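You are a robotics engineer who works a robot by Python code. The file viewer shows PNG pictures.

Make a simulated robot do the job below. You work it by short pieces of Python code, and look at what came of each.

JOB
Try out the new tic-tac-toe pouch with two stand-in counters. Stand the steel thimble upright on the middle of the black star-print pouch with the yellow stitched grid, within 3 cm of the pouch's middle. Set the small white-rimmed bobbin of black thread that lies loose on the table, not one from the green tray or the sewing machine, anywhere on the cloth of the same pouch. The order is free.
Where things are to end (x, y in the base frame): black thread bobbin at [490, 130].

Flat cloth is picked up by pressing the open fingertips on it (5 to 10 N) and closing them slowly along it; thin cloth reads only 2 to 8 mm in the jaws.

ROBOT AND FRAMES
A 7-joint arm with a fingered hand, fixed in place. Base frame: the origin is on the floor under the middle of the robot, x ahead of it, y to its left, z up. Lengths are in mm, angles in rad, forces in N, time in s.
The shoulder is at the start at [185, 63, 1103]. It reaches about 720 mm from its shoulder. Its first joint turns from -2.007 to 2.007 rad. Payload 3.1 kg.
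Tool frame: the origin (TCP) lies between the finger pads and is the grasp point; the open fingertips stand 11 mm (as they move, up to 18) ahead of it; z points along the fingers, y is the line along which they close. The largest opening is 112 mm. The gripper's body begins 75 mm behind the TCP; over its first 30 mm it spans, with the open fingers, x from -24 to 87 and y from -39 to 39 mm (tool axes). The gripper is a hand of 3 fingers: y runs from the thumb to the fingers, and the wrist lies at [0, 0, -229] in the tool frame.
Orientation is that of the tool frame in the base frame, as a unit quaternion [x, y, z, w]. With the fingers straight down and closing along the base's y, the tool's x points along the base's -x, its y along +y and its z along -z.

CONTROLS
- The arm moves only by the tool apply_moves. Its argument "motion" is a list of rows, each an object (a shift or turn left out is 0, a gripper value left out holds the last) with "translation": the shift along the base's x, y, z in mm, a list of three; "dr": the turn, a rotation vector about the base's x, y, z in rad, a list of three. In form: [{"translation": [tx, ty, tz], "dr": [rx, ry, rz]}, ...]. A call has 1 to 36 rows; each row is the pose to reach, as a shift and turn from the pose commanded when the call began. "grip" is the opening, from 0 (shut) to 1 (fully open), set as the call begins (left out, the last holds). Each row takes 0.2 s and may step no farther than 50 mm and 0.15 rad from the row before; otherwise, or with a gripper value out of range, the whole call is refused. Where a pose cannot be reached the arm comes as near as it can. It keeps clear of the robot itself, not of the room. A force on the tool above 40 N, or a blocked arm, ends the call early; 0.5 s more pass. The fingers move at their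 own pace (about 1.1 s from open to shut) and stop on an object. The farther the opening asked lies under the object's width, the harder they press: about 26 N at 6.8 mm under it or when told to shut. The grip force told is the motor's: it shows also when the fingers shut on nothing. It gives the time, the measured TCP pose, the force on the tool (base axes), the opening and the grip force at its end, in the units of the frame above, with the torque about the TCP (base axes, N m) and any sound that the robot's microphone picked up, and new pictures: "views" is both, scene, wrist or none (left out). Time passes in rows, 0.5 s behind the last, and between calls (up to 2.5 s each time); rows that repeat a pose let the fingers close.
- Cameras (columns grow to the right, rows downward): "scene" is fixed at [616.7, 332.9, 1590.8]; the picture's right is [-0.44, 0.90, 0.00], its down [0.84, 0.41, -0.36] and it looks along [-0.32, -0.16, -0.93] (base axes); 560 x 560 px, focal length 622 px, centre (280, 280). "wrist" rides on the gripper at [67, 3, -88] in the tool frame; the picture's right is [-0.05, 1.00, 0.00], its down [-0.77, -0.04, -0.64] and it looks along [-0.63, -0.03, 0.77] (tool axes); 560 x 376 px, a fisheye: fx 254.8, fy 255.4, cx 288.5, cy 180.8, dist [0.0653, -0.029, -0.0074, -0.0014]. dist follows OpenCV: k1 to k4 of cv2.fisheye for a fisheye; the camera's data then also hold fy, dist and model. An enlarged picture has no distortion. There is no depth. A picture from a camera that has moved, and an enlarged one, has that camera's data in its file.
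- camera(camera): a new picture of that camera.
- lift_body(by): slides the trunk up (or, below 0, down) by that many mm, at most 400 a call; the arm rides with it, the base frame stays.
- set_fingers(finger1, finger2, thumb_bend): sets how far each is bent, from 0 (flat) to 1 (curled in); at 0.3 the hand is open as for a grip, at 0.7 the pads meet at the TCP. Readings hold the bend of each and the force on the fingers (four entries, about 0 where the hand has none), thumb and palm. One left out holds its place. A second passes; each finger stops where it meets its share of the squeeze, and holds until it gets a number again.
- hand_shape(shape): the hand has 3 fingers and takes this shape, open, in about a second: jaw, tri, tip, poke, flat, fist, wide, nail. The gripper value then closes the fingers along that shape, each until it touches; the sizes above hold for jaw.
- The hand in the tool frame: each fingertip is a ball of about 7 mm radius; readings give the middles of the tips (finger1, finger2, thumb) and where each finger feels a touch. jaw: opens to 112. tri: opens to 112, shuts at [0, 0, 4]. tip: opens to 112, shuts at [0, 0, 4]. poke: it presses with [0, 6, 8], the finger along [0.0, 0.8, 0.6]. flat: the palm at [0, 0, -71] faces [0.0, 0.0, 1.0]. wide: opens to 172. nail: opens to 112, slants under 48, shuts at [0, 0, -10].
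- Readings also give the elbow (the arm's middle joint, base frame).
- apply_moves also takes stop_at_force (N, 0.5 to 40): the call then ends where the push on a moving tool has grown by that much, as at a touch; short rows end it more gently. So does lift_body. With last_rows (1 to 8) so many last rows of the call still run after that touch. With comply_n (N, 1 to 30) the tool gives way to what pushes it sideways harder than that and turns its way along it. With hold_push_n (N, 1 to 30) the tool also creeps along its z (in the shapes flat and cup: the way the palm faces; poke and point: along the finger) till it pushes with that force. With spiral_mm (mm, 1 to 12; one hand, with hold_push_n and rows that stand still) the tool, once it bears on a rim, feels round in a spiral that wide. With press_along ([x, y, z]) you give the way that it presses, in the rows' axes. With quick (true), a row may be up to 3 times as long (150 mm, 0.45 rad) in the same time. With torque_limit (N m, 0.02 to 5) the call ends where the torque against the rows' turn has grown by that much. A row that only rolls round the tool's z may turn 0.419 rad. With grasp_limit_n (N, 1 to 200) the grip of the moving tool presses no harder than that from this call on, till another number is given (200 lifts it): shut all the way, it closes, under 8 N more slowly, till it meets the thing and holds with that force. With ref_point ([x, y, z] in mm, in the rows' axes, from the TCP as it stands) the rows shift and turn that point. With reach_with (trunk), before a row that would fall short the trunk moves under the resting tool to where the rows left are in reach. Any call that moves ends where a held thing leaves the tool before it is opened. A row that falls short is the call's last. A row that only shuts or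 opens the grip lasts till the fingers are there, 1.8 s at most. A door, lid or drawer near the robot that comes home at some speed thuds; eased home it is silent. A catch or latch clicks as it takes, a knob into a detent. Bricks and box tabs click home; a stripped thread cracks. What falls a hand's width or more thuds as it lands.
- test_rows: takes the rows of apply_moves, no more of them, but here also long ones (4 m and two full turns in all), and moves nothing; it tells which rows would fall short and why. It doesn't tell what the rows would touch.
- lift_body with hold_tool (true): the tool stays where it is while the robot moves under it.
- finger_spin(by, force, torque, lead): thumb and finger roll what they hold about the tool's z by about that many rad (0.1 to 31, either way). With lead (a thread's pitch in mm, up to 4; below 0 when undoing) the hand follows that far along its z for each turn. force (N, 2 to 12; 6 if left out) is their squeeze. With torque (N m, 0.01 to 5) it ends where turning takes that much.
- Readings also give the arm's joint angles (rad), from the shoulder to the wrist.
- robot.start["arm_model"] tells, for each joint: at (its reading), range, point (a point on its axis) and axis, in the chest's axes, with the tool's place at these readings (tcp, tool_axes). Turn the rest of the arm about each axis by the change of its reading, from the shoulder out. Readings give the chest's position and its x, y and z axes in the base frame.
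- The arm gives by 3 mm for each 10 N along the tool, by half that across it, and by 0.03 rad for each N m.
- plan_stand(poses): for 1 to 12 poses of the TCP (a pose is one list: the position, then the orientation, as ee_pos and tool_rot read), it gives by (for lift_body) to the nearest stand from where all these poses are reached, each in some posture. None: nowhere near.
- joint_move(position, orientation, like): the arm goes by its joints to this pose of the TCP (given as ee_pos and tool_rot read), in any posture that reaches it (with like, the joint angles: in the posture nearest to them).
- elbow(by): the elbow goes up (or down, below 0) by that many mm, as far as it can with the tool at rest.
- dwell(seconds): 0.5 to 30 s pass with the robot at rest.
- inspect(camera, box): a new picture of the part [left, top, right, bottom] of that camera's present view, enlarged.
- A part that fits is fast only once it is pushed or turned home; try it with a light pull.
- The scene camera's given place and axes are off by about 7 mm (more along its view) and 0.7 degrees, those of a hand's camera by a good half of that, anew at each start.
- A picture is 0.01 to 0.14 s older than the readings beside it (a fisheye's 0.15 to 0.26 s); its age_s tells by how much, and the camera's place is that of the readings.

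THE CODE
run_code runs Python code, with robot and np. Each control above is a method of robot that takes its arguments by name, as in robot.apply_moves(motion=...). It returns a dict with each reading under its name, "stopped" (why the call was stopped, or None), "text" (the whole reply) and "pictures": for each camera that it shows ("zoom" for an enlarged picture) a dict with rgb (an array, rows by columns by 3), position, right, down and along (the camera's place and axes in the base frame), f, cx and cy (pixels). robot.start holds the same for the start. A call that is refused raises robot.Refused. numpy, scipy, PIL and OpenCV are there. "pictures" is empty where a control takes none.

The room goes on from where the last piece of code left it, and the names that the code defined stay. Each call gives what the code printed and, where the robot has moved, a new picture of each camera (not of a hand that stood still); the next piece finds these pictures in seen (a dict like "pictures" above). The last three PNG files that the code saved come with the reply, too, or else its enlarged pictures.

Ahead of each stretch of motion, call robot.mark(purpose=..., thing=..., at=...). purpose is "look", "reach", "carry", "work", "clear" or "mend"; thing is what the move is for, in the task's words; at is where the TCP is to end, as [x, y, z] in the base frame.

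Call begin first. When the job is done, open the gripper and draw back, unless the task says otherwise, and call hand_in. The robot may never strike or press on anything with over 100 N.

Request:
begin()

```text
The code runs in /workdir/runs/start0.
time_s: 0.0
ee_pos: [179.8, 319.0, 967.1]
tool_rot: [0.0, 1.0, -0.001, 0.0]
contact_force: [0.3, 0.8, 0.4]
wrist_torque: [0.01, 0.0, -0.03]
grip_width: 112.1
gripper_force: 0.2
shape: jaw
bend: [0.3, 0.3, 0.3]
finger forces: [0.0, 0.0, 0.0, 0.0, 0.0, 0.1]
fingertips: [[9.8, 61.9, 4.8], [-10.5, 61.5, 5.3], [0.3, -62.8, 3.4]]
joint angles: [-0.468, -1.129, 0.201, 2.229, 0.0, 0.71, 0.026]
elbow: [182.7, 142.8, 1348.5]
trunk travel left (down, up): [-700.0, 290.0]
chest position: [1.0, 3.2, 1123.3]
chest axes: [[1.0, -0.0002, -0.0004], [0.0002, 1.0, -0.0026], [0.0004, 0.0026, 1.0]]
at 0 s; pictures: scene, wrist
```

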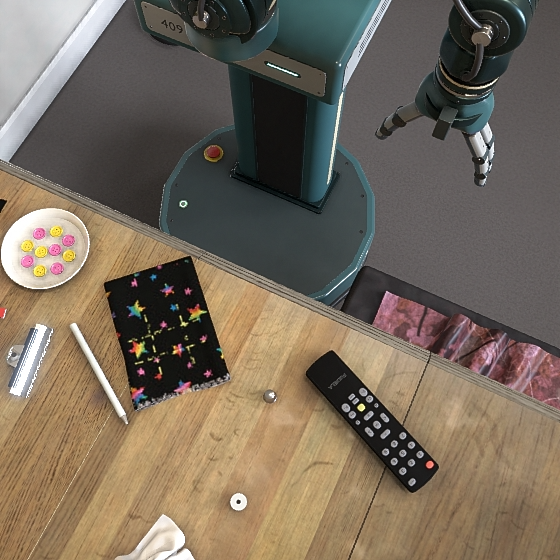

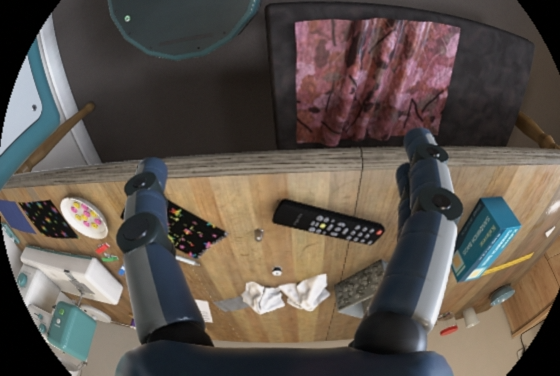

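```python
print(robot.start.keys())
for k,v in robot.start['pictures'].items():
    print(k,{a:b for a,b in v.items() if a!='rgb'})
print(robot.start['arm_model'])
z1=robot.inspect(camera='scene',box=[245,372,295,422])
z2=robot.inspect(camera='scene',box=[213,477,263,527])
z3=robot.inspect(camera='scene',box=[80,245,260,425])
for z in (z1,z2,z3): print({a:b for a,b in z['pictures']['zoom'].items() if a!='rgb'})
```

```text
dict_keys(['stopped', 'text', 'time_s', 'ee_pos', 'tool_rot', 'contact_force', 'wrist_torque', 'grip_width', 'gripper_force', 'shape', 'bend', 'finger forces', 'fingertips', 'joint angles', 'elbow', 'trunk travel left (down, up)', 'chest position', 'chest axes', 'pictures', 'arm_model'])
scene {'position': array([ 616.7,  332.9, 1590.8]), 'right': array([-0.4412,  0.8974,  0.    ]), 'down': array([ 0.8385,  0.4122, -0.3564]), 'along': array([-0.3198, -0.1572, -0.9343]), 'f': 622.4, 'cx': 280.0, 'cy': 280.0, 'age_s': 0.135}
wrist {'position': array([ 109.2,  322.4, 1056.9]), 'right': array([ 0.0469,  0.9989, -0.002 ]), 'down': array([ 0.7714, -0.035 ,  0.6354]), 'along': array([ 0.6346, -0.0313, -0.7722]), 'f': 254.8, 'cx': 288.5, 'cy': 180.8, 'fy': 255.4, 'dist': array([ 0.0653, -0.029 , -0.0074, -0.0014]), 'model': 'fisheye', 'age_s': 0.254}
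{'at': [-0.46705, -1.12975, 0.20054, 2.22931, 0.00017, 0.71017, 0.02601], 'range': [[-1.95477, 1.95477], [-2.35619, 2.35619], [-0.31416, 2.70526], [0.03491, 2.56563], [-2.86234, 2.86234], [-2.00713, 2.00713], [-3.00197, 3.00197]], 'point': [[59.5, -2.7, -99.9], [184.5, 60.1, -19.7], [184.5, 60.1, 0.3], [182.3, 139.1, 224.7], [180.5, 212.0, 191.6], [177.9, 313.2, 74.9], [177.9, 313.5, 4.9]], 'axis': [[0.0004, 0.0026, -1.0], [0.0004, 0.0026, -1.0], [-0.9997, -0.0259, -0.0005], [-0.9997, -0.0259, -0.0005], [-0.0166, 0.6549, -0.7555], [-0.9997, -0.0259, -0.0005], [0.0003, 0.0042, -1.0]], 'slides': [False, False, False, False, False, False, False], 'tcp': [178.0, 314.1, -153.8], 'tool_axes': [[-1.0, 0.0002, -0.0003], [0.0002, 1.0, 0.0042], [0.0003, 0.0042, -1.0]]}
{'position': array([ 616.7,  332.9, 1590.8]), 'right': array([-0.4412,  0.8974,  0.    ]), 'down': array([ 0.8385,  0.4122, -0.3564]), 'along': array([-0.3198, -0.1572, -0.9343]), 'f': 6970.5, 'cx': 392.0, 'cy': -1030.4, 'age_s': 0.135}
{'position': array([ 616.7,  332.9, 1590.8]), 'right': array([-0.4412,  0.8974,  0.    ]), 'down': array([ 0.8385,  0.4122, -0.3564]), 'along': array([-0.3198, -0.1572, -0.9343]), 'f': 6970.5, 'cx': 750.4, 'cy': -2206.4, 'age_s': 0.135}
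{'position': array([ 616.7,  332.9, 1590.8]), 'right': array([-0.4412,  0.8974,  0.    ]), 'down': array([ 0.8385,  0.4122, -0.3564]), 'along': array([-0.3198, -0.1572, -0.9343]), 'f': 1936.2, 'cx': 622.2, 'cy': 108.9, 'age_s': 0.135}
at 0 s; pictures: 002_zoom.png, 003_zoom.png, 004_zoom.png
```

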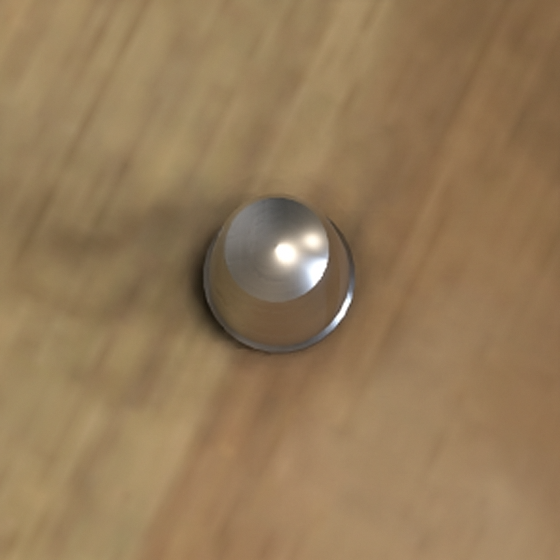

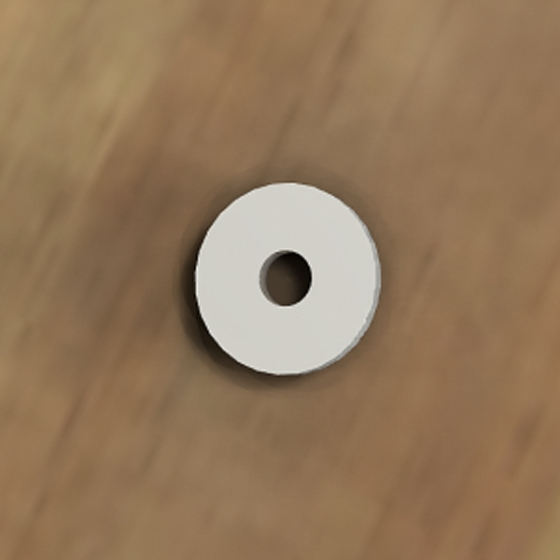

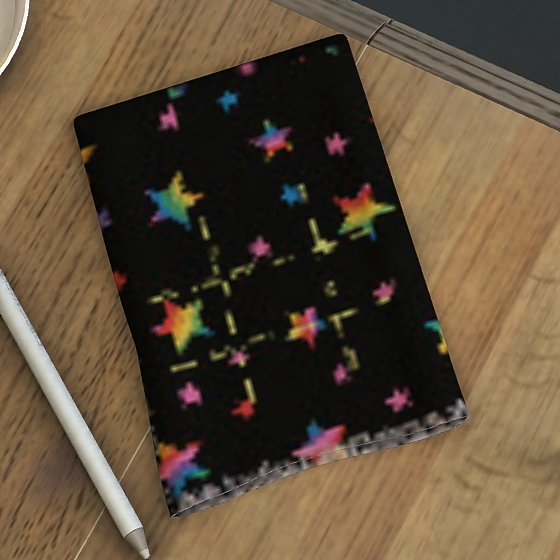

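```python
w1=robot.inspect(camera='wrist',box=[235,215,305,285])
w2=robot.inspect(camera='wrist',box=[0,170,130,300])
w3=robot.inspect(camera='wrist',box=[140,180,260,300])
for z in (w1,w2,w3): print({a:b for a,b in z['pictures']['zoom'].items() if a!='rgb'})
```

```text
{'position': array([ 109.2,  322.4, 1056.9]), 'right': array([ 0.0469,  0.9989, -0.002 ]), 'down': array([ 0.7714, -0.035 ,  0.6354]), 'along': array([ 0.6346, -0.0313, -0.7722]), 'f': 1875.2, 'cx': 425.0, 'cy': -252.9, 'age_s': 0.254}
{'position': array([ 109.2,  322.4, 1056.9]), 'right': array([ 0.0469,  0.9989, -0.002 ]), 'down': array([ 0.7714, -0.035 ,  0.6354]), 'along': array([ 0.6346, -0.0313, -0.7722]), 'f': 252.3, 'cx': 540.7, 'cy': 18.9, 'age_s': 0.254}
{'position': array([ 109.2,  322.4, 1056.9]), 'right': array([ 0.0469,  0.9989, -0.002 ]), 'down': array([ 0.7714, -0.035 ,  0.6354]), 'along': array([ 0.6346, -0.0313, -0.7722]), 'f': 959.3, 'cx': 667.5, 'cy': 14.0, 'age_s': 0.254}
at 0 s; pictures: 005_zoom.png, 006_zoom.png, 007_zoom.png
```

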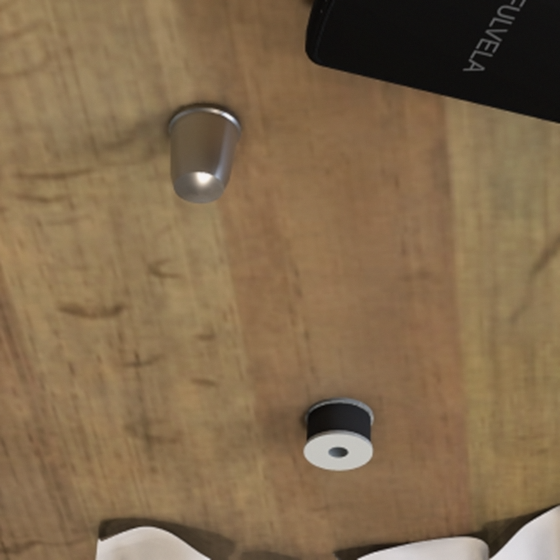

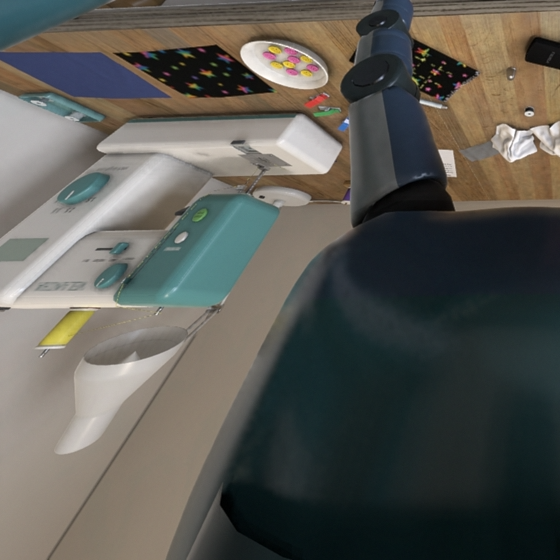

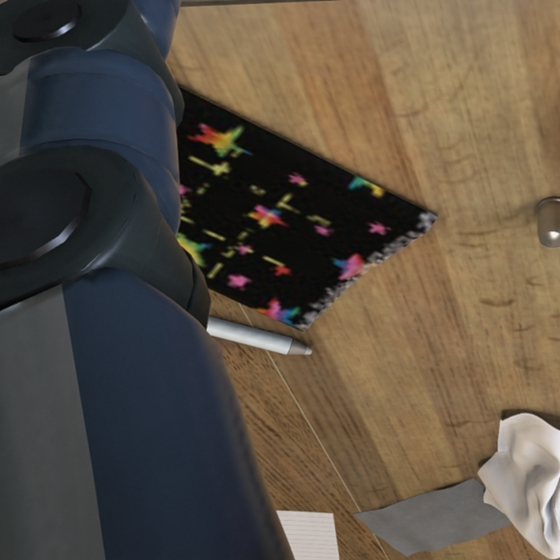

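```python
def ray(p,u,v):
    d=p['along']+p['right']*(u-p['cx'])/p['f']+p['down']*(v-p['cy'])/p['f']
    return np.array(p['position'],float),d/np.linalg.norm(d)
def tri(*rs):
    A=np.zeros((3,3));b=np.zeros(3)
    for o,d in rs:
        M=np.eye(3)-np.outer(d,d);A+=M;b+=M@o
    x=np.linalg.solve(A,b)
    return x.round(1),[round(float(np.linalg.norm(np.cross(x-o,d))),1) for o,d in rs]
def onz(r,z):
    o,d=r;return (o+d*(z-o[2])/d[2]).round(1)
Z=lambda r:r['pictures']['zoom']
def proj(p,X):
    d=np.array(X,float)-p['position'];a=d@p['along']
    return np.array([p['cx']+p['f']*(d@p['right'])/a,p['cy']+p['f']*(d@p['down'])/a])
print('bobbin top',tri(ray(Z(z2),286,278),ray(Z(w1),338.5,452)))
print('thimble base',tri(ray(Z(z1),279,277),ray(Z(w1),204.5,127)))
print('thimble top',tri(ray(Z(z1),276,245),ray(Z(w1),198,190)))
print('pouch corner',tri(ray(Z(z3),467,417),ray(Z(w3),438,215)))
print('pouch corner2',tri(ray(Z(z3),172,517),ray(Z(w3),305,329)))
print('star',tri(ray(Z(z3),305,325),ray(Z(w3),266,215)))
print('star',tri(ray(Z(z3),399,400),ray(Z(w3),379,228)))
print('star',tri(ray(Z(z3),385,291),ray(Z(w3),297,179)))
print('star',tri(ray(Z(z3),190,394),ray(Z(w3),238,281)))
print('pen',tri(ray(Z(z3),148,557),ray(Z(w3),311,352)))
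```

```text
bobbin top (array([623.1, 275. , 759.7]), [3.0, 3.0])
thimble base (array([485.6, 250.6, 748.5]), [2.9, 2.9])
thimble top (array([485.5, 250.6, 768.3]), [2.7, 2.7])
pouch corner (array([487.8, 191.3, 748.8]), [2.7, 2.7])
pouch corner2 (array([582.1,  97.5, 750.8]), [3.3, 3.3])
star (array([482.6, 106.6, 749.9]), [3.5, 3.5])
star (array([494.4, 160.8, 750.7]), [3.2, 3.2])
star (array([453.6, 131.6, 752.4]), [3.5, 3.5])
star (array([532.3,  77.1, 753. ]), [3.8, 3.8])
pen (array([601. ,  97.1, 753.6]), [4.0, 4.0])
at 0 s; pictures: none, as the robot has not moved
```

```python
cs=[onz(ray(Z(z3),*p),751) for p in [(74,118),(345,34),(467,417),(172,517)]]
print(cs,np.mean(cs,0))
print('thimble',onz(ray(Z(z1),279,277),749), 'bobbin',onz(ray(Z(z2),286,278),760))
sc=robot.start['pictures']['scene']
for n,p in dict(rem1=(305,371),rem2=(332,350),rem3=(412,493),rem4=(440,468),pen1=(73,324),pen2=(127,423),cloth=(165,515),cloth2=(190,545),plate=(89,245)).items(): print(n,onz(ray(sc,*p),755))
print(proj(Z(z3),[490,130,751]))
print(robot.start['text'])
```

```text
[array([445.4, -34.4, 751. ]), array([353. ,  57.7, 751. ]), array([488.7, 194.3, 751. ]), array([583. , 100.8, 751. ])] [467.525  79.6   751.   ]
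thimble [486.1 253.5 749. ] bobbin [623.3 278.  760. ]
rem1 [434.6 281.3 755. ]
rem2 [391.7 302.1 755. ]
rem3 [516.7 470.7 755. ]
rem4 [472.4 491.7 755. ]
pen1 [517.6 -38.6 755. ]
pen2 [601.3 100.1 755. ]
cloth [677.9 202.  755. ]
cloth2 [694.4 247.1 755. ]
plate [405.  -83.8 755. ]
[337.1322169  356.12432609]
time_s: 0.0
ee_pos: [179.8, 319.0, 967.1]
tool_rot: [0.0, 1.0, -0.001, 0.0]
contact_force: [0.3, 0.8, 0.4]
wrist_torque: [0.01, 0.0, -0.03]
grip_width: 112.1
gripper_force: 0.2
shape: jaw
bend: [0.3, 0.3, 0.3]
finger forces: [0.0, 0.0, 0.0, 0.0, 0.0, 0.1]
fingertips: [[9.8, 61.9, 4.8], [-10.5, 61.5, 5.3], [0.3, -62.8, 3.4]]
joint angles: [-0.468, -1.129, 0.201, 2.229, 0.0, 0.71, 0.026]
elbow: [182.7, 142.8, 1348.5]
trunk travel left (down, up): [-700.0, 290.0]
chest position: [1.0, 3.2, 1123.3]
chest axes: [[1.0, -0.0002, -0.0004], [0.0002, 1.0, -0.0026], [0.0004, 0.0026, 1.0]]
at 0 s; pictures: none, as the robot has not moved
```

```python
p0=np.array(robot.start['ee_pos'])
pts=[[623,277,840],[623,277,762],[560,205,810],[490,130,765],[490,130,815],[486,252,815],[486,252,768],[486,252,810],[468,80,810],[468,80,770],[468,80,900]]
r=robot.test_rows(motion=[{'translation':list(map(float,np.array(p)-p0))} for p in pts])
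print(r['text'])
```

```text
would fall short: row 1, 2, 3 (row 1: the arm can't take that pose from this posture; short by 25.0 mm and 0.0 rad; another posture of the arm reaches the last pose; with reach_with the robot looks for a place from which the rows are in reach)
fingertips at the last pose, as now bent (base frame): [[457.0, 141.0, 896.0], [477.0, 141.0, 896.0], [467.0, 16.0, 897.0]]
at 0 s; pictures: scene, wrist
```

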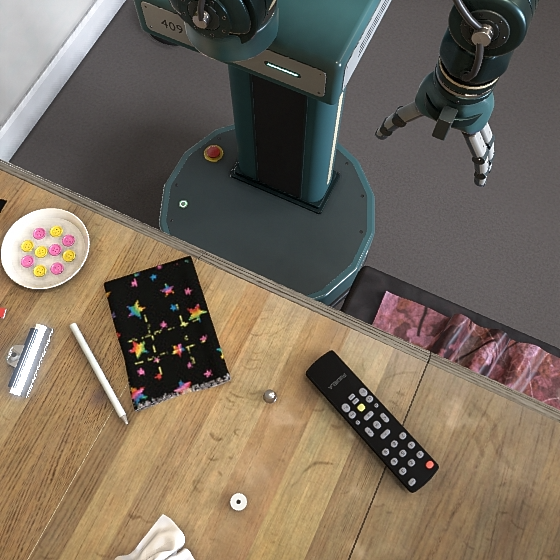

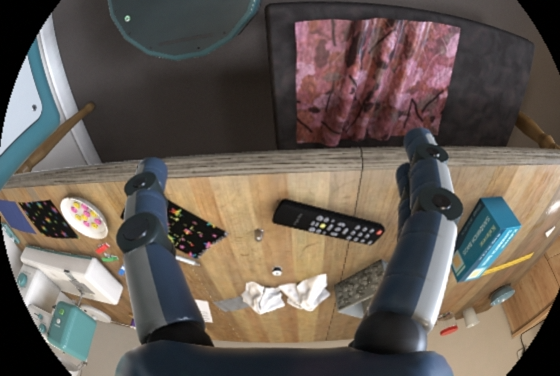

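```python
from scipy.spatial.transform import Rotation as R
R0=R.from_quat([0,1,0,0])
def q(yaw): return (R.from_rotvec([0,0,yaw])*R0).as_quat().tolist()
for yaw in [0,-0.4,-0.8,0.4,0.8,-1.2,1.2]:
    r=robot.test_rows(motion=[{'translation':list(map(float,np.array(p)-p0)),'dr':[0,0,yaw]} for p in pts])
    print(yaw,r['text'].split('\n')[0])
print(robot.plan_stand(poses=[list(p)+q(0) for p in pts])['text'])
```

```text
0 would fall short: row 1, 2, 3 (row 1: the arm can't take that pose from this posture; short by 25.0 mm and 0.0 rad; another posture of the arm reaches the last pose; with reach_with the robot looks for a place from which the rows are in reach)
-0.4 would fall short: row 1, 2, 3 (row 1: the arm can't take that pose from this posture; short by 25.0 mm and 0.017 rad; another posture of the arm reaches the last pose; with reach_with the robot looks for a place from which the rows are in reach)
-0.8 would fall short: row 1, 2, 3 (row 1: the arm can't take that pose from this posture; short by 25.0 mm and 0.035 rad; another posture of the arm reaches the last pose; with reach_with the robot looks for a place from which the rows are in reach)
0.4 would fall short: row 1, 2, 3 (row 1: the arm can't take that pose from this posture; short by 24.0 mm and 0.017 rad; another posture of the arm reaches the last pose; with reach_with the robot looks for a place from which the rows are in reach)
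0.8 would fall short: row 1, 2, 3 (row 1: the arm can't take that pose from this posture; short by 24.0 mm and 0.035 rad; another posture of the arm reaches the last pose; with reach_with the robot looks for a place from which the rows are in reach)
-1.2 would fall short: row 1, 2, 3 (row 1: the arm can't take that pose from this posture; short by 25.0 mm and 0.052 rad; another posture of the arm reaches the last pose; with reach_with the robot looks for a place from which the rows are in reach)
1.2 would fall short: row 1, 2, 3 (row 1: the arm can't take that pose from this posture; short by 24.0 mm and 0.052 rad; another posture of the arm reaches the last pose; with reach_with the robot looks for a place from which the rows are in reach)
by: None
at 0 s; pictures: scene, wrist
```

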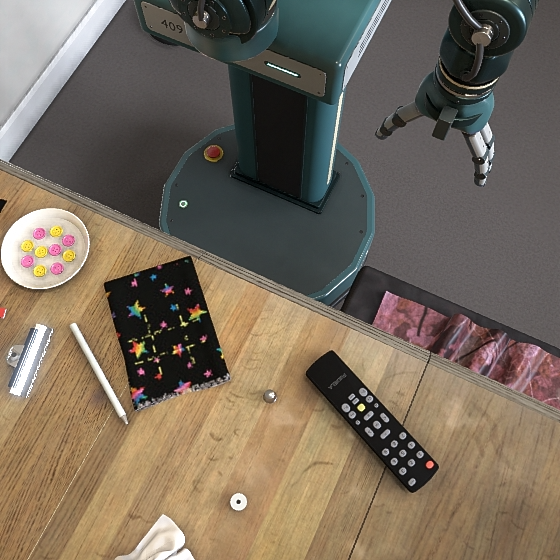

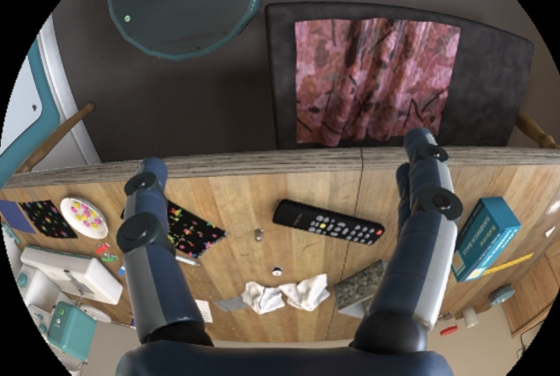

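```python
YAW=0.457
def ori(lean,yaw=YAW):
    # lean>0: fingers point outward (away from the robot)
    return R.from_rotvec([0,0,yaw])*R.from_rotvec([0,-lean,0])*R0
print(ori(0.15).apply([0,0,1]))
for lean in [0.1,0.13,0.16,0.2,0.25]:
    Q=ori(lean).as_quat().tolist(); Q0=ori(0).as_quat().tolist()
    poses=[[615,273,830]+Q,[626,279,760]+Q,[623,277,800]+Q,[490,130,765]+Q,[486,252,765]+Q0,[468,80,770]+Q0,[468,80,870]+Q0]
    print(lean,robot.plan_stand(poses=poses)['text'].split('\n')[0])
# bobbin height from the hand camera
top=onz(ray(Z(w1),338.5,452),760)
for h in (9,10,11,12,13): print(h,proj(Z(w1),top-[0,0,h]),proj(Z(w1),top-[10.4,0,h]))
b=onz(ray(Z(w1),204.5,127),748.5)
for h in (18,20,22,24): print(h,proj(Z(w1),b+[0,0,h]))
```

```text
[ 0.13410284  0.06594076 -0.98877108]
0.1 by: None
0.13 by: -100.0
0.16 by: -100.0
0.2 by: -100.0
0.25 by: -100.0
9 [339.69345129 424.3192848 ] [337.04115747 405.33901934]
10 [339.81678978 421.28215075] [337.16962615 402.29222752]
11 [339.93979129 418.25331461] [337.29773969 399.25385834]
12 [340.0624572  415.23274244] [337.42549956 396.22387692]
13 [340.18478888 412.22040044] [337.55290722 393.20224858]
18 [197.89035875 184.27203504]
20 [197.11821644 190.8633862 ]
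22 [196.34091653 197.49876492]
24 [195.55840717 204.17861383]
at 0 s; pictures: scene, wrist
```

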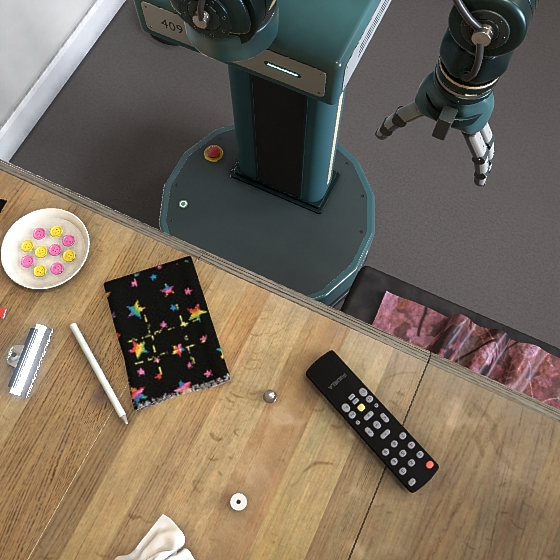

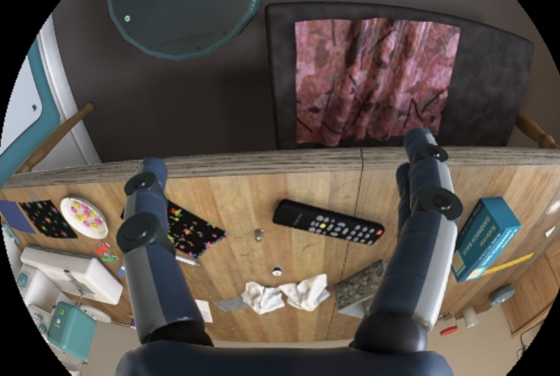

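```python
robot.mark(purpose='reach',thing='black thread bobbin',at=[623,277,764])
r=robot.lift_body(by=-100)
print(r['text'])
cur_p=np.array(r['ee_pos'],float); cur_R=R.from_quat(r['tool_rot'])
LEAN=0.16
def rows_to(pts,Rs):
    return [{'translation':list(map(float,np.array(p)-cur_p)),'dr':list(map(float,(Q*cur_R.inv()).as_rotvec()))} for p,Q in zip(pts,Rs)]
pts=[[613,272,825],[626,279,760],[620,275,800],[490,130,800],[490,130,765],[490,130,810],[486,252,810],[486,252,766],[486,252,810],[468,80,810],[468,80,770],[468,80,880]]
Rs=[ori(LEAN)]*6+[ori(0)]*6
print(robot.test_rows(motion=rows_to(pts,Rs))['text'])
```

```text
time_s: 1.7
ee_pos: [177.5, 319.9, 869.1]
tool_rot: [0.0, 1.0, -0.001, -0.001]
contact_force: [0.1, -0.4, 0.2]
wrist_torque: [-0.03, 0.03, -0.01]
grip_width: 112.1
gripper_force: 0.0
shape: jaw
bend: [0.3, 0.3, 0.3]
finger forces: [0.0, 0.0, 0.1, 0.2, 0.1, 0.1]
fingertips: [[9.8, 61.9, 4.8], [-10.5, 61.5, 5.3], [0.3, -62.8, 3.4]]
joint angles: [-0.487, -1.105, 0.19, 2.238, 0.0, 0.712, 0.019]
elbow: [181.4, 144.9, 1249.6]
trunk travel left (down, up): [-600.0, 390.0]
chest position: [0.4, 3.1, 1023.3]
chest axes: [[1.0, 0.0, -0.0004], [0.0, 1.0, -0.0025], [0.0004, 0.0025, 1.0]]
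every row is in reach
fingertips at the last pose, as now bent (base frame): [[433.0, 129.0, 874.0], [451.0, 138.0, 874.0], [497.0, 22.0, 874.0]]
at 2 s; pictures: scene, wrist
```

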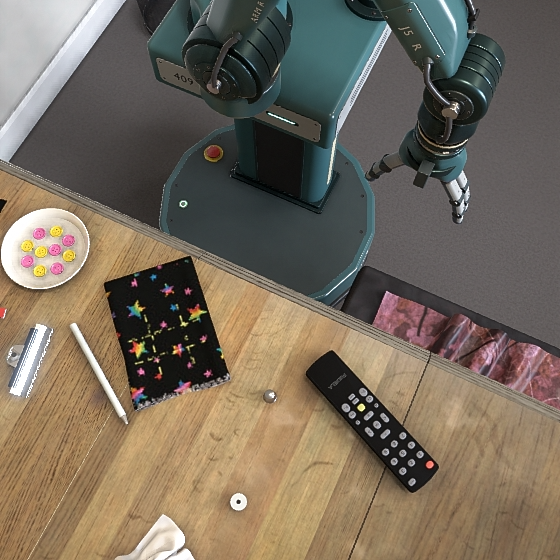

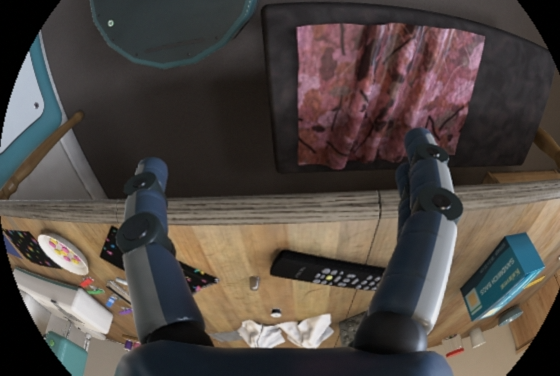

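```python
from scipy.spatial.transform import Slerp
from scipy.interpolate import CubicSpline
def path(way,Rend=None,vmax=42,nmin=2):
    """smooth rows from the commanded pose through way points (Bezier control points)"""
    P=np.array([cur_p]+[np.array(w,float) for w in way])
    ts=np.linspace(0,1,400)
    def bez(t):
        Q=P.copy()
        while len(Q)>1: Q=Q[:-1]*(1-t)+Q[1:]*t
        return Q[0]
    C=np.array([bez(t) for t in ts]); s=np.r_[0,np.cumsum(np.linalg.norm(np.diff(C,axis=0),axis=1))]
    Rend=cur_R if Rend is None else Rend
    ang=(Rend*cur_R.inv()).magnitude()
    n=max(nmin,int(np.ceil(1.5*s[-1]/vmax)),int(np.ceil(1.5*ang/0.13)))
    u=np.arange(1,n+1)/n; e=3*u**2-2*u**3
    pts=[np.array([np.interp(x*s[-1],s,C[:,k]) for k in range(3)]) for x in e]
    sl=Slerp([0,1],R.concatenate([cur_R,Rend]))
    return pts,[sl(min(1,x)) for x in e]
def show(r):
    for k in ['stopped','time_s','ee_pos','tool_rot','contact_force','grip_width','gripper_force','finger forces','fingertips']: print(k,r.get(k))
def go(way,Rend=None,vmax=42,nmin=2,**kw):
    global cur_p,cur_R
    pts,Rs=path(way,Rend,vmax,nmin)
    r=robot.apply_moves(motion=rows_to(pts,Rs),**kw)
    if r['stopped']: cur_p=np.array(r['ee_pos'],float);cur_R=R.from_quat(r['tool_rot']);print(r['text'])
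    else: cur_p=pts[-1];cur_R=Rs[-1]
    show(r);return r
robot.mark(purpose='reach',thing='black thread bobbin',at=[616,274,812])
r=go([[560,280,870],[616,274,812]],ori(LEAN),grip=0.38)
wa=robot.camera(camera='wrist')['pictures']['wrist']
print({a:b for a,b in wa.items() if a!='rgb'})
```

```text
stopped None
time_s 6.3
ee_pos [617.0, 273.4, 810.0]
tool_rot [-0.226, 0.971, 0.02, 0.077]
contact_force [-0.6, 0.0, -0.7]
grip_width 42.7
gripper_force 0.0
finger forces [0.0, 0.0, 0.1, 0.0, 0.0, 0.0]
fingertips [[10.0, 28.6, 4.2], [-9.7, 28.2, 3.8], [0.5, -28.0, 4.0]]
{'position': array([542.5, 239. , 887.7]), 'right': array([-0.3977,  0.9175,  0.0115]), 'down': array([0.6096, 0.2548, 0.7507]), 'along': array([ 0.6857,  0.3056, -0.6606]), 'f': 254.8, 'cx': 288.5, 'cy': 180.8, 'fy': 255.4, 'dist': array([ 0.0653, -0.029 , -0.0074, -0.0014]), 'model': 'fisheye', 'age_s': 0.249}
at 6 s; pictures: scene, wrist
```

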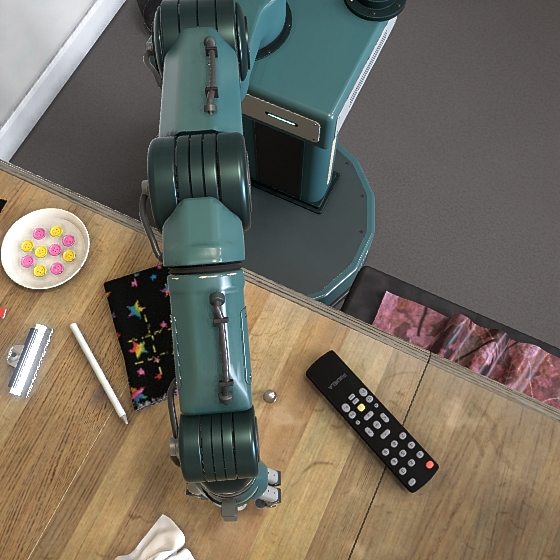

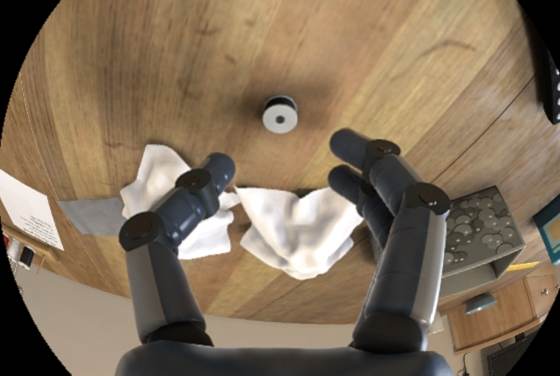

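```python
w4=robot.inspect(camera='wrist',box=[245,80,315,150])
w5=robot.inspect(camera='wrist',box=[190,70,390,270])
print({a:b for a,b in Z(w4).items() if a!='rgb'})
print({a:b for a,b in Z(w5).items() if a!='rgb'})
Rm=R.from_quat(r['tool_rot']);pm=np.array(r['ee_pos'])
for t in r['fingertips']: print(pm+Rm.apply(t),proj(Z(w5),pm+Rm.apply(t)))
```

```text
{'position': array([542.5, 239. , 887.7]), 'right': array([-0.3977,  0.9175,  0.0115]), 'down': array([0.6096, 0.2548, 0.7507]), 'along': array([ 0.6857,  0.3056, -0.6606]), 'f': 1900.7, 'cx': 346.9, 'cy': 790.3, 'age_s': 0.249}
{'position': array([542.5, 239. , 887.7]), 'right': array([-0.3977,  0.9175,  0.0115]), 'down': array([0.6096, 0.2548, 0.7507]), 'along': array([ 0.6857,  0.3056, -0.6606]), 'f': 644.5, 'cx': 275.3, 'cy': 312.8, 'age_s': 0.249}
[596.09245886 295.00847751 804.38320173] [447.61022417 220.44842184]
[613.66757578 303.20358272 807.89966528] [433.24154864 311.93125422]
[629.49100121 248.35859818 805.85837184] [126.2970807  279.49408962]
at 6 s; pictures: 031_zoom.png, 032_zoom.png
```

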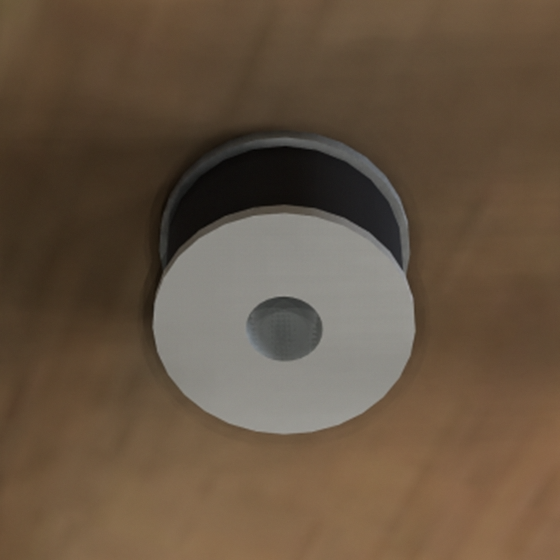

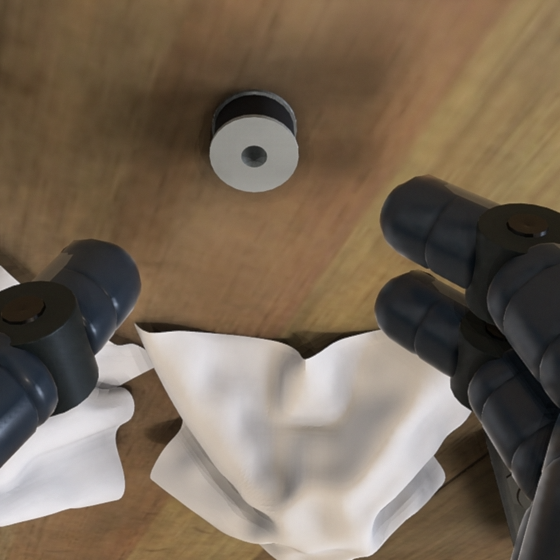

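```python
from scipy.optimize import least_squares
tips=[pm+Rm.apply(t) for t in r['fingertips']]
obs_t=[(423,218),(412,307),(101,279)]
def adj(p,x):
    p=dict(p);B=np.array([p['right'],p['down'],p['along']]).T
    p['position']=p['position']+B@x[:3]
    B2=B@R.from_rotvec(x[3:6]).as_matrix()
    p['right'],p['down'],p['along']=B2.T
    return p
# shared points: scene zooms / first wrist zooms
pairs=[(z1,(279,277),w1,(204.5,127)),(z3,(467,417),w3,(438,215)),(z3,(172,517),w3,(305,329)),(z3,(305,325),w3,(266,215)),(z3,(399,400),w3,(379,228)),(z3,(385,291),w3,(297,179)),(z3,(190,394),w3,(238,281))]
def res(x):
    xw,xs,B,D=x[:6],x[6:12],x[12:15],x[15]
    o=list(xw[:3]/2.5)+list(xw[3:]/0.005)+list(xs[:3]/5)+list(xs[3:]/0.008)
    for t,u in zip(tips,obs_t): o+=list((proj(adj(Z(w5),xw),t)-u)/4)
    o+=list((proj(adj(Z(w4),xw),B)-(284.5,328))/8)
    o+=list((proj(adj(Z(w1),xw),B)-(338.5,452))/5)
    o+=list((proj(adj(Z(z2),xs),B)-(286,278))/4)
    for zz,xx,wpx,sg in ((w4,xw,262,2),(z2,xs,181,2),(w1,xw,69,1.5)):
        p=adj(Z(zz),xx);o.append((p['f']*D/((B-p['position'])@p['along'])-wpx)/sg)
    for i,(a,ua,b,ub) in enumerate(pairs):
        X=x[16+3*i:19+3*i]
        o+=list((proj(adj(Z(a),xs),X)-ua)/3)+list((proj(adj(Z(b),xw),X)-ub)/3)
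    return np.array(o)
x0=np.r_[np.zeros(12),623,277,760,20.5,np.concatenate([tri(ray(Z(a),*ua),ray(Z(b),*ub))[0] for a,ua,b,ub in pairs])]
s=least_squares(res,x0,x_scale=np.r_[[1]*3,[.002]*3,[1]*3,[.002]*3,np.ones(len(x0)-12)])
np.set_printoptions(suppress=True,precision=3)
print(s.cost,s.x[:6],s.x[6:12],s.x[12:16]);print(s.x[16:].reshape(-1,3))
print(np.sqrt(np.diag(np.linalg.inv(s.jac.T@s.jac)))[12:19])
xw,xs=s.x[:6],s.x[6:12]
print('raw',tri(ray(Z(w4),284.5,328),ray(Z(w1),338.5,452),ray(Z(z2),286,278)))
print('pouch',np.mean([onz(ray(adj(Z(z3),xs),*p),751) for p in [(74,118),(345,34),(467,417),(172,517)]],0))
```

```text
3.1750278155009886 [ 4.277  0.021  0.812 -0.003 -0.001  0.002] [-0.633 -1.009 -2.344  0.001 -0.001  0.005] [623.425 275.152 762.126  20.434]
[[485.841 251.219 750.267]
 [488.036 191.946 750.406]
 [582.285  97.762 752.471]
 [482.848 107.173 751.3  ]
 [494.6   161.42  752.23 ]
 [453.882 132.368 753.779]
 [532.542  77.57  754.524]]
[1.524 0.94  2.109 0.244 1.435 1.174 2.236]
raw (array([624.6, 273.7, 759.2]), [2.8, 1.9, 4.4])
pouch [466.225  76.55  751.   ]
at 6 s; pictures: none, as the robot has not moved
```

```python
cur_p=np.array(r['ee_pos'],float)
robot.mark(purpose='reach',thing='black thread bobbin',at=[623.5,273.5,763])
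pts=[[619,273.4,803],[621.5,273.5,793],[623.2,273.5,783],[623.5,273.5,774],[623.5,273.5,769],[623.5,273.5,766],[623.5,273.5,764],[623.5,273.5,762.5],[623.5,273.5,761],[623.5,273.5,759.5],[623.5,273.5,758],[623.5,273.5,759.2]]
r=robot.apply_moves(motion=rows_to(pts,[cur_R]*len(pts)),stop_at_force=2,last_rows=1)
print(r['text'])
w6=robot.inspect(camera='wrist',box=[220,100,360,240])
```

```text
time_s: 9.8
ee_pos: [624.0, 272.3, 765.4]
tool_rot: [-0.225, 0.971, 0.021, 0.077]
contact_force: [0.1, -0.4, 0.2]
wrist_torque: [0.01, -0.02, -0.03]
grip_width: 42.4
gripper_force: 0.2
shape: jaw
bend: [0.55, 0.55, 0.55]
finger forces: [0.0, 0.0, 0.0, 0.0, 0.0, 0.0]
fingertips: [[9.4, 27.5, 5.6], [-9.7, 28.2, 3.8], [0.5, -28.0, 4.0]]
joint angles: [-0.234, -0.278, 1.237, 0.815, -0.003, 0.925, -1.513]
elbow: [404.3, 147.2, 1067.6]
joints allow a turn about the tool's z of: [4.712, -1.571]
a touch in row 9; it went on from row 12
trunk travel left (down, up): [-600.0, 390.0]
chest position: [2.7, 2.4, 1023.1]
chest axes: [[1.0, 0.0, -0.0021], [0.0, 1.0, -0.0023], [0.0021, 0.0023, 1.0]]
at 10 s; pictures: scene, wrist, 034_zoom.png
```

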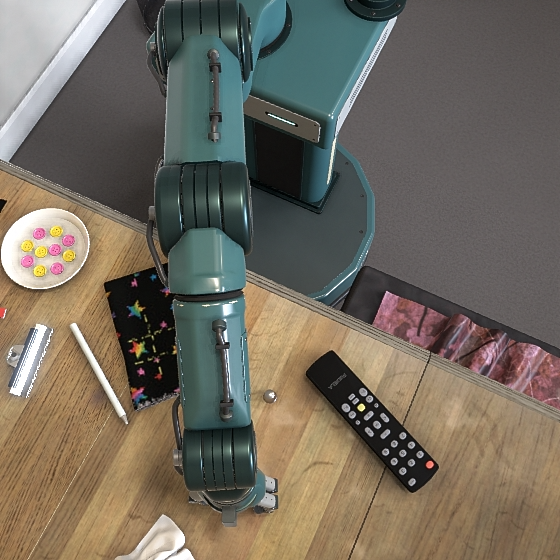

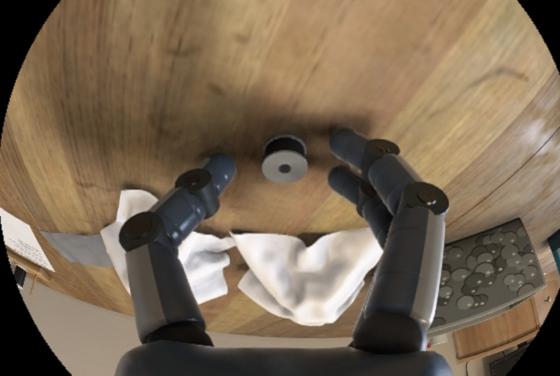

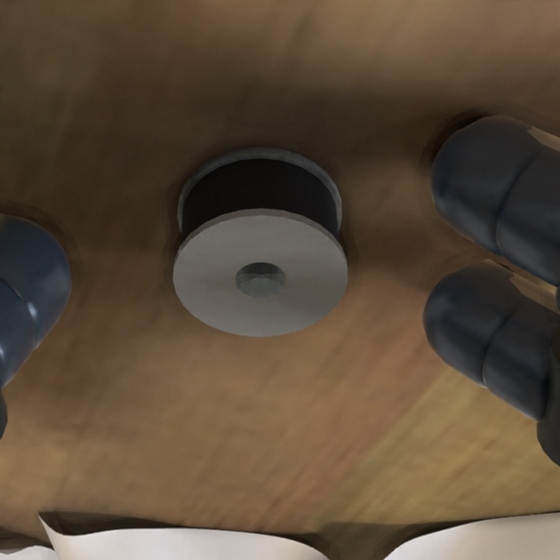

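```python
Rm=R.from_quat(r['tool_rot']);pm=np.array(r['ee_pos'])
B,e=tri(ray(adj(Z(w6),xw),260.5,279),ray(adj(Z(w4),xw),284.5,328),ray(adj(Z(z2),xs),286,278))
print(B,e, tri(ray(adj(Z(w6),xw),260.5,279),ray(adj(Z(w4),xw),284.5,328)))
p=adj(Z(w6),xw);print('dia',174*((B-p['position'])@p['along'])/p['f'])
for t in r['fingertips']: print(pm+Rm.apply(t),proj(p,pm+Rm.apply(t)))
print('bobbin mid in tool',Rm.inv().apply(B-[0,0,4]-pm))
```

```text
[623.5 275.2 762.2] [0.1, 0.2, 0.1] (array([623.3, 275.1, 762.4]), [0.1, 0.1])
dia 20.56604309830118
[604.341 293.336 758.545] [473.609 189.879]
[620.72  302.114 763.364] [468.628 329.432]
[636.444 247.245 761.2  ] [  1.425 279.744]
bobbin mid in tool [0.33  2.78  7.257]
at 10 s; pictures: none, as the robot has not moved
```

```python
cur_p=np.array(r['ee_pos'],float)
robot.mark(purpose='reach',thing='black thread bobbin',at=[623.5,273.3,764.3])
t=[623.5,273.3,764.3]
r=robot.apply_moves(motion=rows_to([t]*5,[cur_R]*5),grip=0.0,grasp_limit_n=8)
cur_p=np.array(t)
print(r['text'])
w7=robot.inspect(camera='wrist',box=[220,100,360,240])
```

```text
time_s: 11.3
ee_pos: [622.4, 274.5, 764.3]
tool_rot: [-0.225, 0.971, 0.021, 0.077]
contact_force: [-0.1, 1.6, 3.5]
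mean force: [-0.52, 0.5, 2.83]
wrist_torque: [0.03, 0.07, -0.04]
grip_width: 11.4
gripper_force: 2.3
shape: jaw
bend: [0.65, 0.63, 0.66]
finger forces: [4.0, 0.6, 0.1, 0.0, 1.1, 0.0]
fingertips: [[9.6, 14.2, 5.4], [-9.8, 16.2, 4.5], [-0.4, -14.8, 5.0]]
touch: [[12.0, 12.3, 12.7], [-7.7, 9.7, 5.4], [0.2, -8.0, 4.2]]
joint angles: [-0.236, -0.278, 1.241, 0.812, -0.003, 0.925, -1.513]
elbow: [400.2, 148.9, 1065.4]
joints allow a turn about the tool's z of: [4.712, -1.571]
trunk travel left (down, up): [-600.0, 390.0]
chest position: [2.1, 2.3, 1023.2]
chest axes: [[1.0, 0.0, -0.0016], [0.0, 1.0, -0.0023], [0.0016, 0.0023, 1.0]]
at 11 s; pictures: scene, wrist, 037_zoom.png
```

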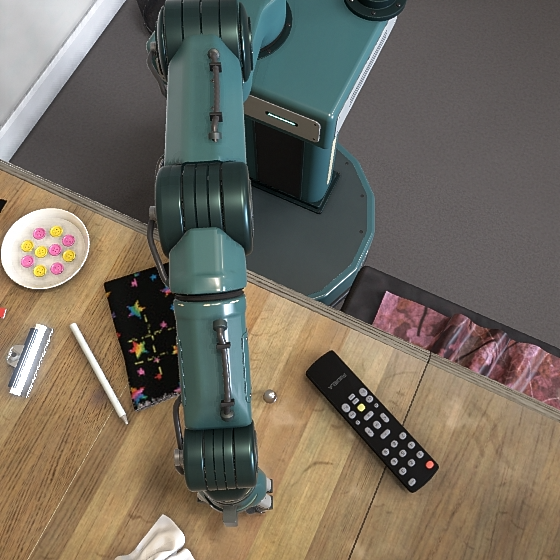

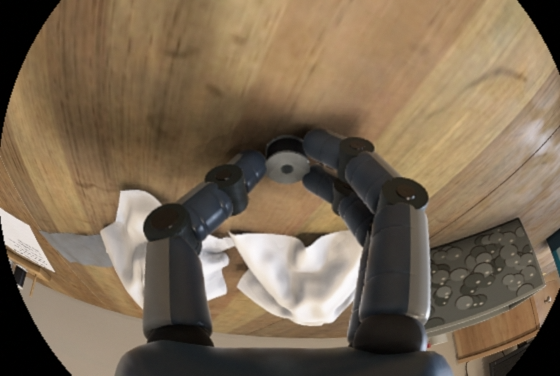

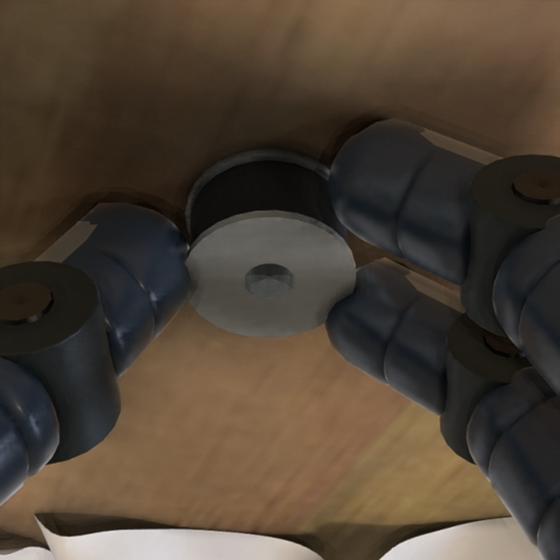

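```python
r=robot.dwell(seconds=0.5);show(r);print(r.get('touch'))
if r['gripper_force']>4:
    robot.mark(purpose='carry',thing='black thread bobbin',at=[490,130,768])
    cur_p=np.array(r['ee_pos'],float)
    r=go([cur_p+[0,0,18],cur_p+[-6,-6,34]],vmax=14)
    print(r.get('touch'))
w8=robot.inspect(camera='wrist',box=[220,100,360,240])
```

```text
stopped None
time_s 11.8
ee_pos [623.0, 273.9, 763.8]
tool_rot [-0.225, 0.971, 0.021, 0.077]
contact_force [-0.1, 0.0, 0.9]
grip_width 13.4
gripper_force 7.9
finger forces [3.9, 4.5, 0.0, 0.0, 7.7, 0.1]
fingertips [[9.3, 13.4, 4.4], [-10.6, 15.0, 4.8], [-0.4, -12.3, 2.8]]
[[7.9, 9.7, 5.0], [-7.4, 10.6, 4.7], [0.2, -6.5, 3.7]]
stopped None
time_s 13.0
ee_pos [617.1, 267.3, 796.8]
tool_rot [-0.226, 0.971, 0.02, 0.079]
contact_force [0.2, -0.7, -0.3]
grip_width 12.6
gripper_force 8.4
finger forces [3.3, 4.6, 0.0, 0.0, 7.5, 0.0]
fingertips [[9.3, 13.4, 4.4], [-10.6, 15.0, 4.8], [-0.4, -12.3, 2.8]]
[[7.1, 8.5, 3.8], [-7.9, 11.2, 4.1], [0.5, -7.3, 2.7]]
at 13 s; pictures: scene, wrist, 041_zoom.png
```

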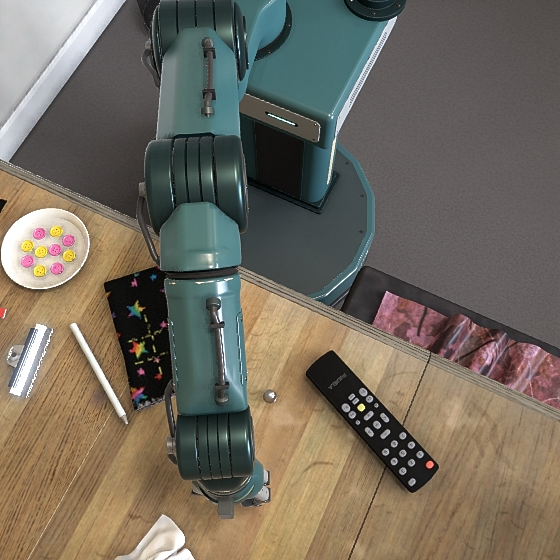

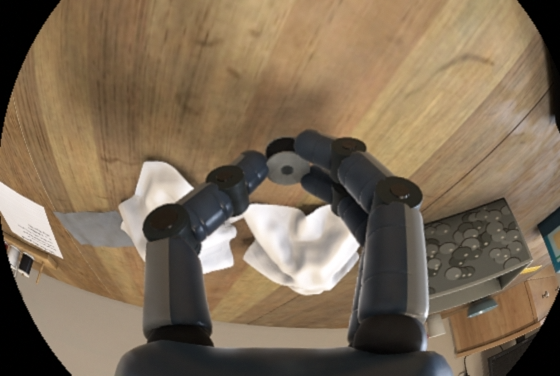

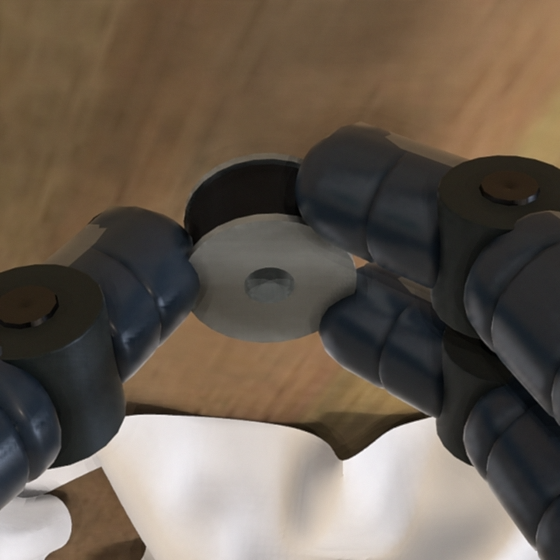

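```python
robot.mark(purpose='carry',thing='black thread bobbin',at=[489.5,128.7,768])
r=go([[560,205,812],[492,131,812],[489.5,128.7,783]],vmax=38)
w9=robot.inspect(camera='wrist',box=[190,70,390,270])
```

```text
stopped None
time_s 14.9
ee_pos [489.3, 126.9, 782.2]
tool_rot [-0.226, 0.971, 0.02, 0.079]
contact_force [-0.1, -0.2, -0.2]
grip_width 12.6
gripper_force 8.3
finger forces [3.3, 4.7, 0.0, 0.0, 7.6, 0.1]
fingertips [[9.3, 13.4, 4.4], [-10.6, 15.0, 4.8], [-0.4, -12.3, 2.8]]
at 15 s; pictures: scene, wrist, 044_zoom.png
```

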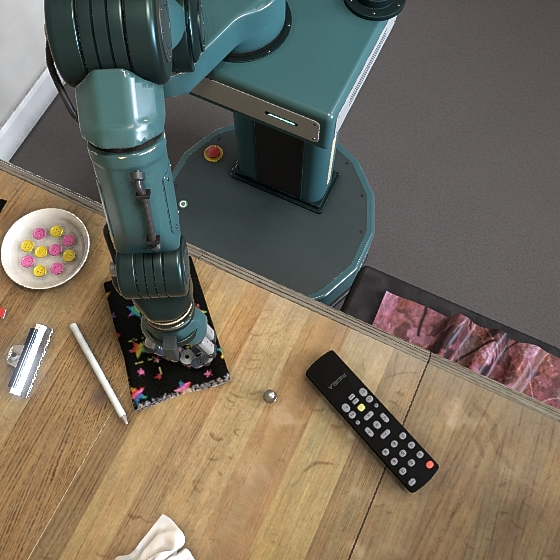

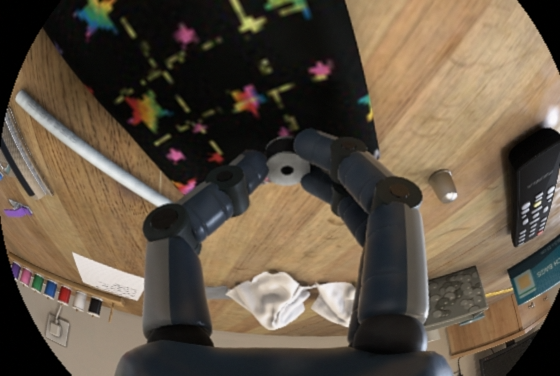

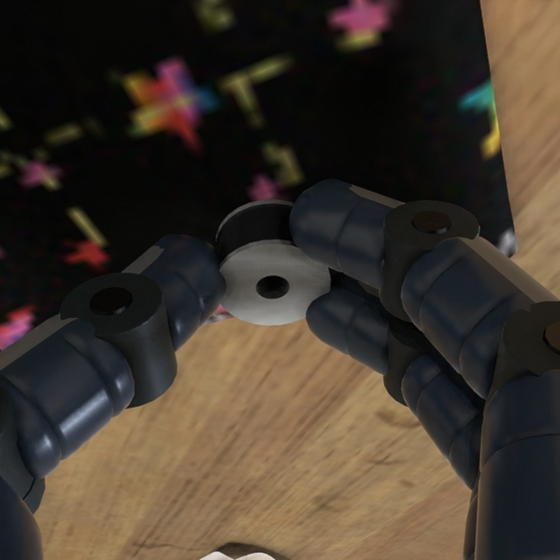

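```python
W=adj(Z(w9),xw);S=adj(Z(z3),xs)
print(tri(ray(W,168,100),ray(S,305,325)),tri(ray(W,360,16),ray(S,385,291)),tri(ray(W,41,174),ray(S,238,357)),tri(ray(W,266,189),ray(S,342,373)),tri(ray(W,88,254),ray(S,244,409)))
w10=robot.inspect(camera='wrist',box=[410,150,480,220])
print({a:b for a,b in Z(w10).items() if a!='rgb'})
```

```text
(array([482.3, 107.2, 748.6]), [0.6, 0.6]) (array([453.2, 132.4, 751.3]), [0.4, 0.4]) (array([508.3,  87.8, 749.2]), [0.6, 0.6]) (array([494.3, 132.6, 748.7]), [0.4, 0.4]) (array([527.5, 101.5, 749.1]), [0.3, 0.3])
{'position': array([415.7,  95. , 859.6]), 'right': array([-0.399,  0.917,  0.012]), 'down': array([0.609, 0.255, 0.751]), 'along': array([ 0.686,  0.307, -0.66 ]), 'f': 1402.3, 'cx': -714.0, 'cy': 251.7, 'age_s': 0.235}
at 15 s; pictures: 046_zoom.png
```

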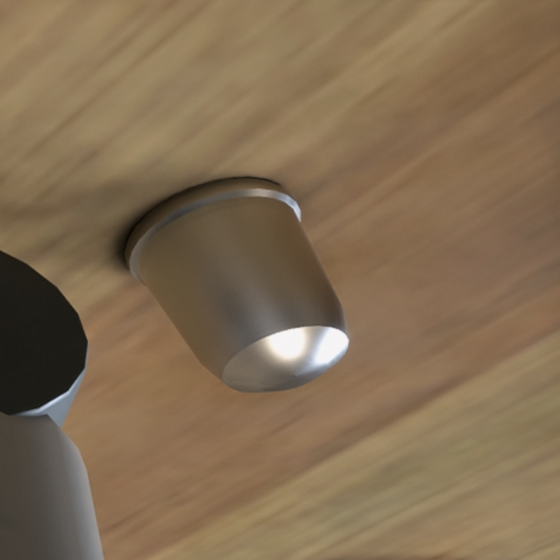

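```python
cur_p=np.array(r['ee_pos'],float)
robot.mark(purpose='carry',thing='black thread bobbin',at=[489.5,128.5,765])
pts=[[489.5,128.0,778],[489.5,128.5,774],[489.5,128.5,771]]+[[489.5,128.5,z] for z in np.arange(769.5,760,-1.2)]
r=robot.apply_moves(motion=rows_to(pts,[cur_R]*len(pts)),stop_at_force=1.8)
print(r['text'])
w11=robot.inspect(camera='wrist',box=[220,100,360,240])
```

```text
time_s: 17.6
ee_pos: [487.8, 130.4, 764.9]
tool_rot: [-0.226, 0.971, 0.02, 0.078]
contact_force: [0.0, 0.2, 0.6]
wrist_torque: [0.0, -0.03, 0.01]
grip_width: 12.6
gripper_force: 8.0
shape: jaw
bend: [0.66, 0.64, 0.66]
finger forces: [3.3, 4.8, 0.0, 0.1, 7.8, 0.0]
fingertips: [[9.3, 13.4, 4.4], [-10.6, 15.0, 4.8], [-0.4, -12.3, 2.8]]
touch: [[6.7, 8.6, 4.0], [-6.9, 11.3, 4.0], [-0.5, -8.3, 3.2]]
joint angles: [0.216, -0.719, 0.672, 2.059, -0.012, 0.246, -1.513]
elbow: [349.4, 52.1, 1186.8]
joints allow a turn about the tool's z of: [5.236, -1.571]
trunk travel left (down, up): [-600.0, 390.0]
chest position: [1.9, 1.8, 1021.7]
chest axes: [[1.0, 0.0, -0.0017], [0.0, 1.0, -0.0014], [0.0017, 0.0014, 1.0]]
stopped in row 11: the force on the tool changed by as much as was asked; the commanded pose now lies on the row's line, as far along as the tool got
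at 18 s; pictures: scene, wrist, 048_zoom.png
```

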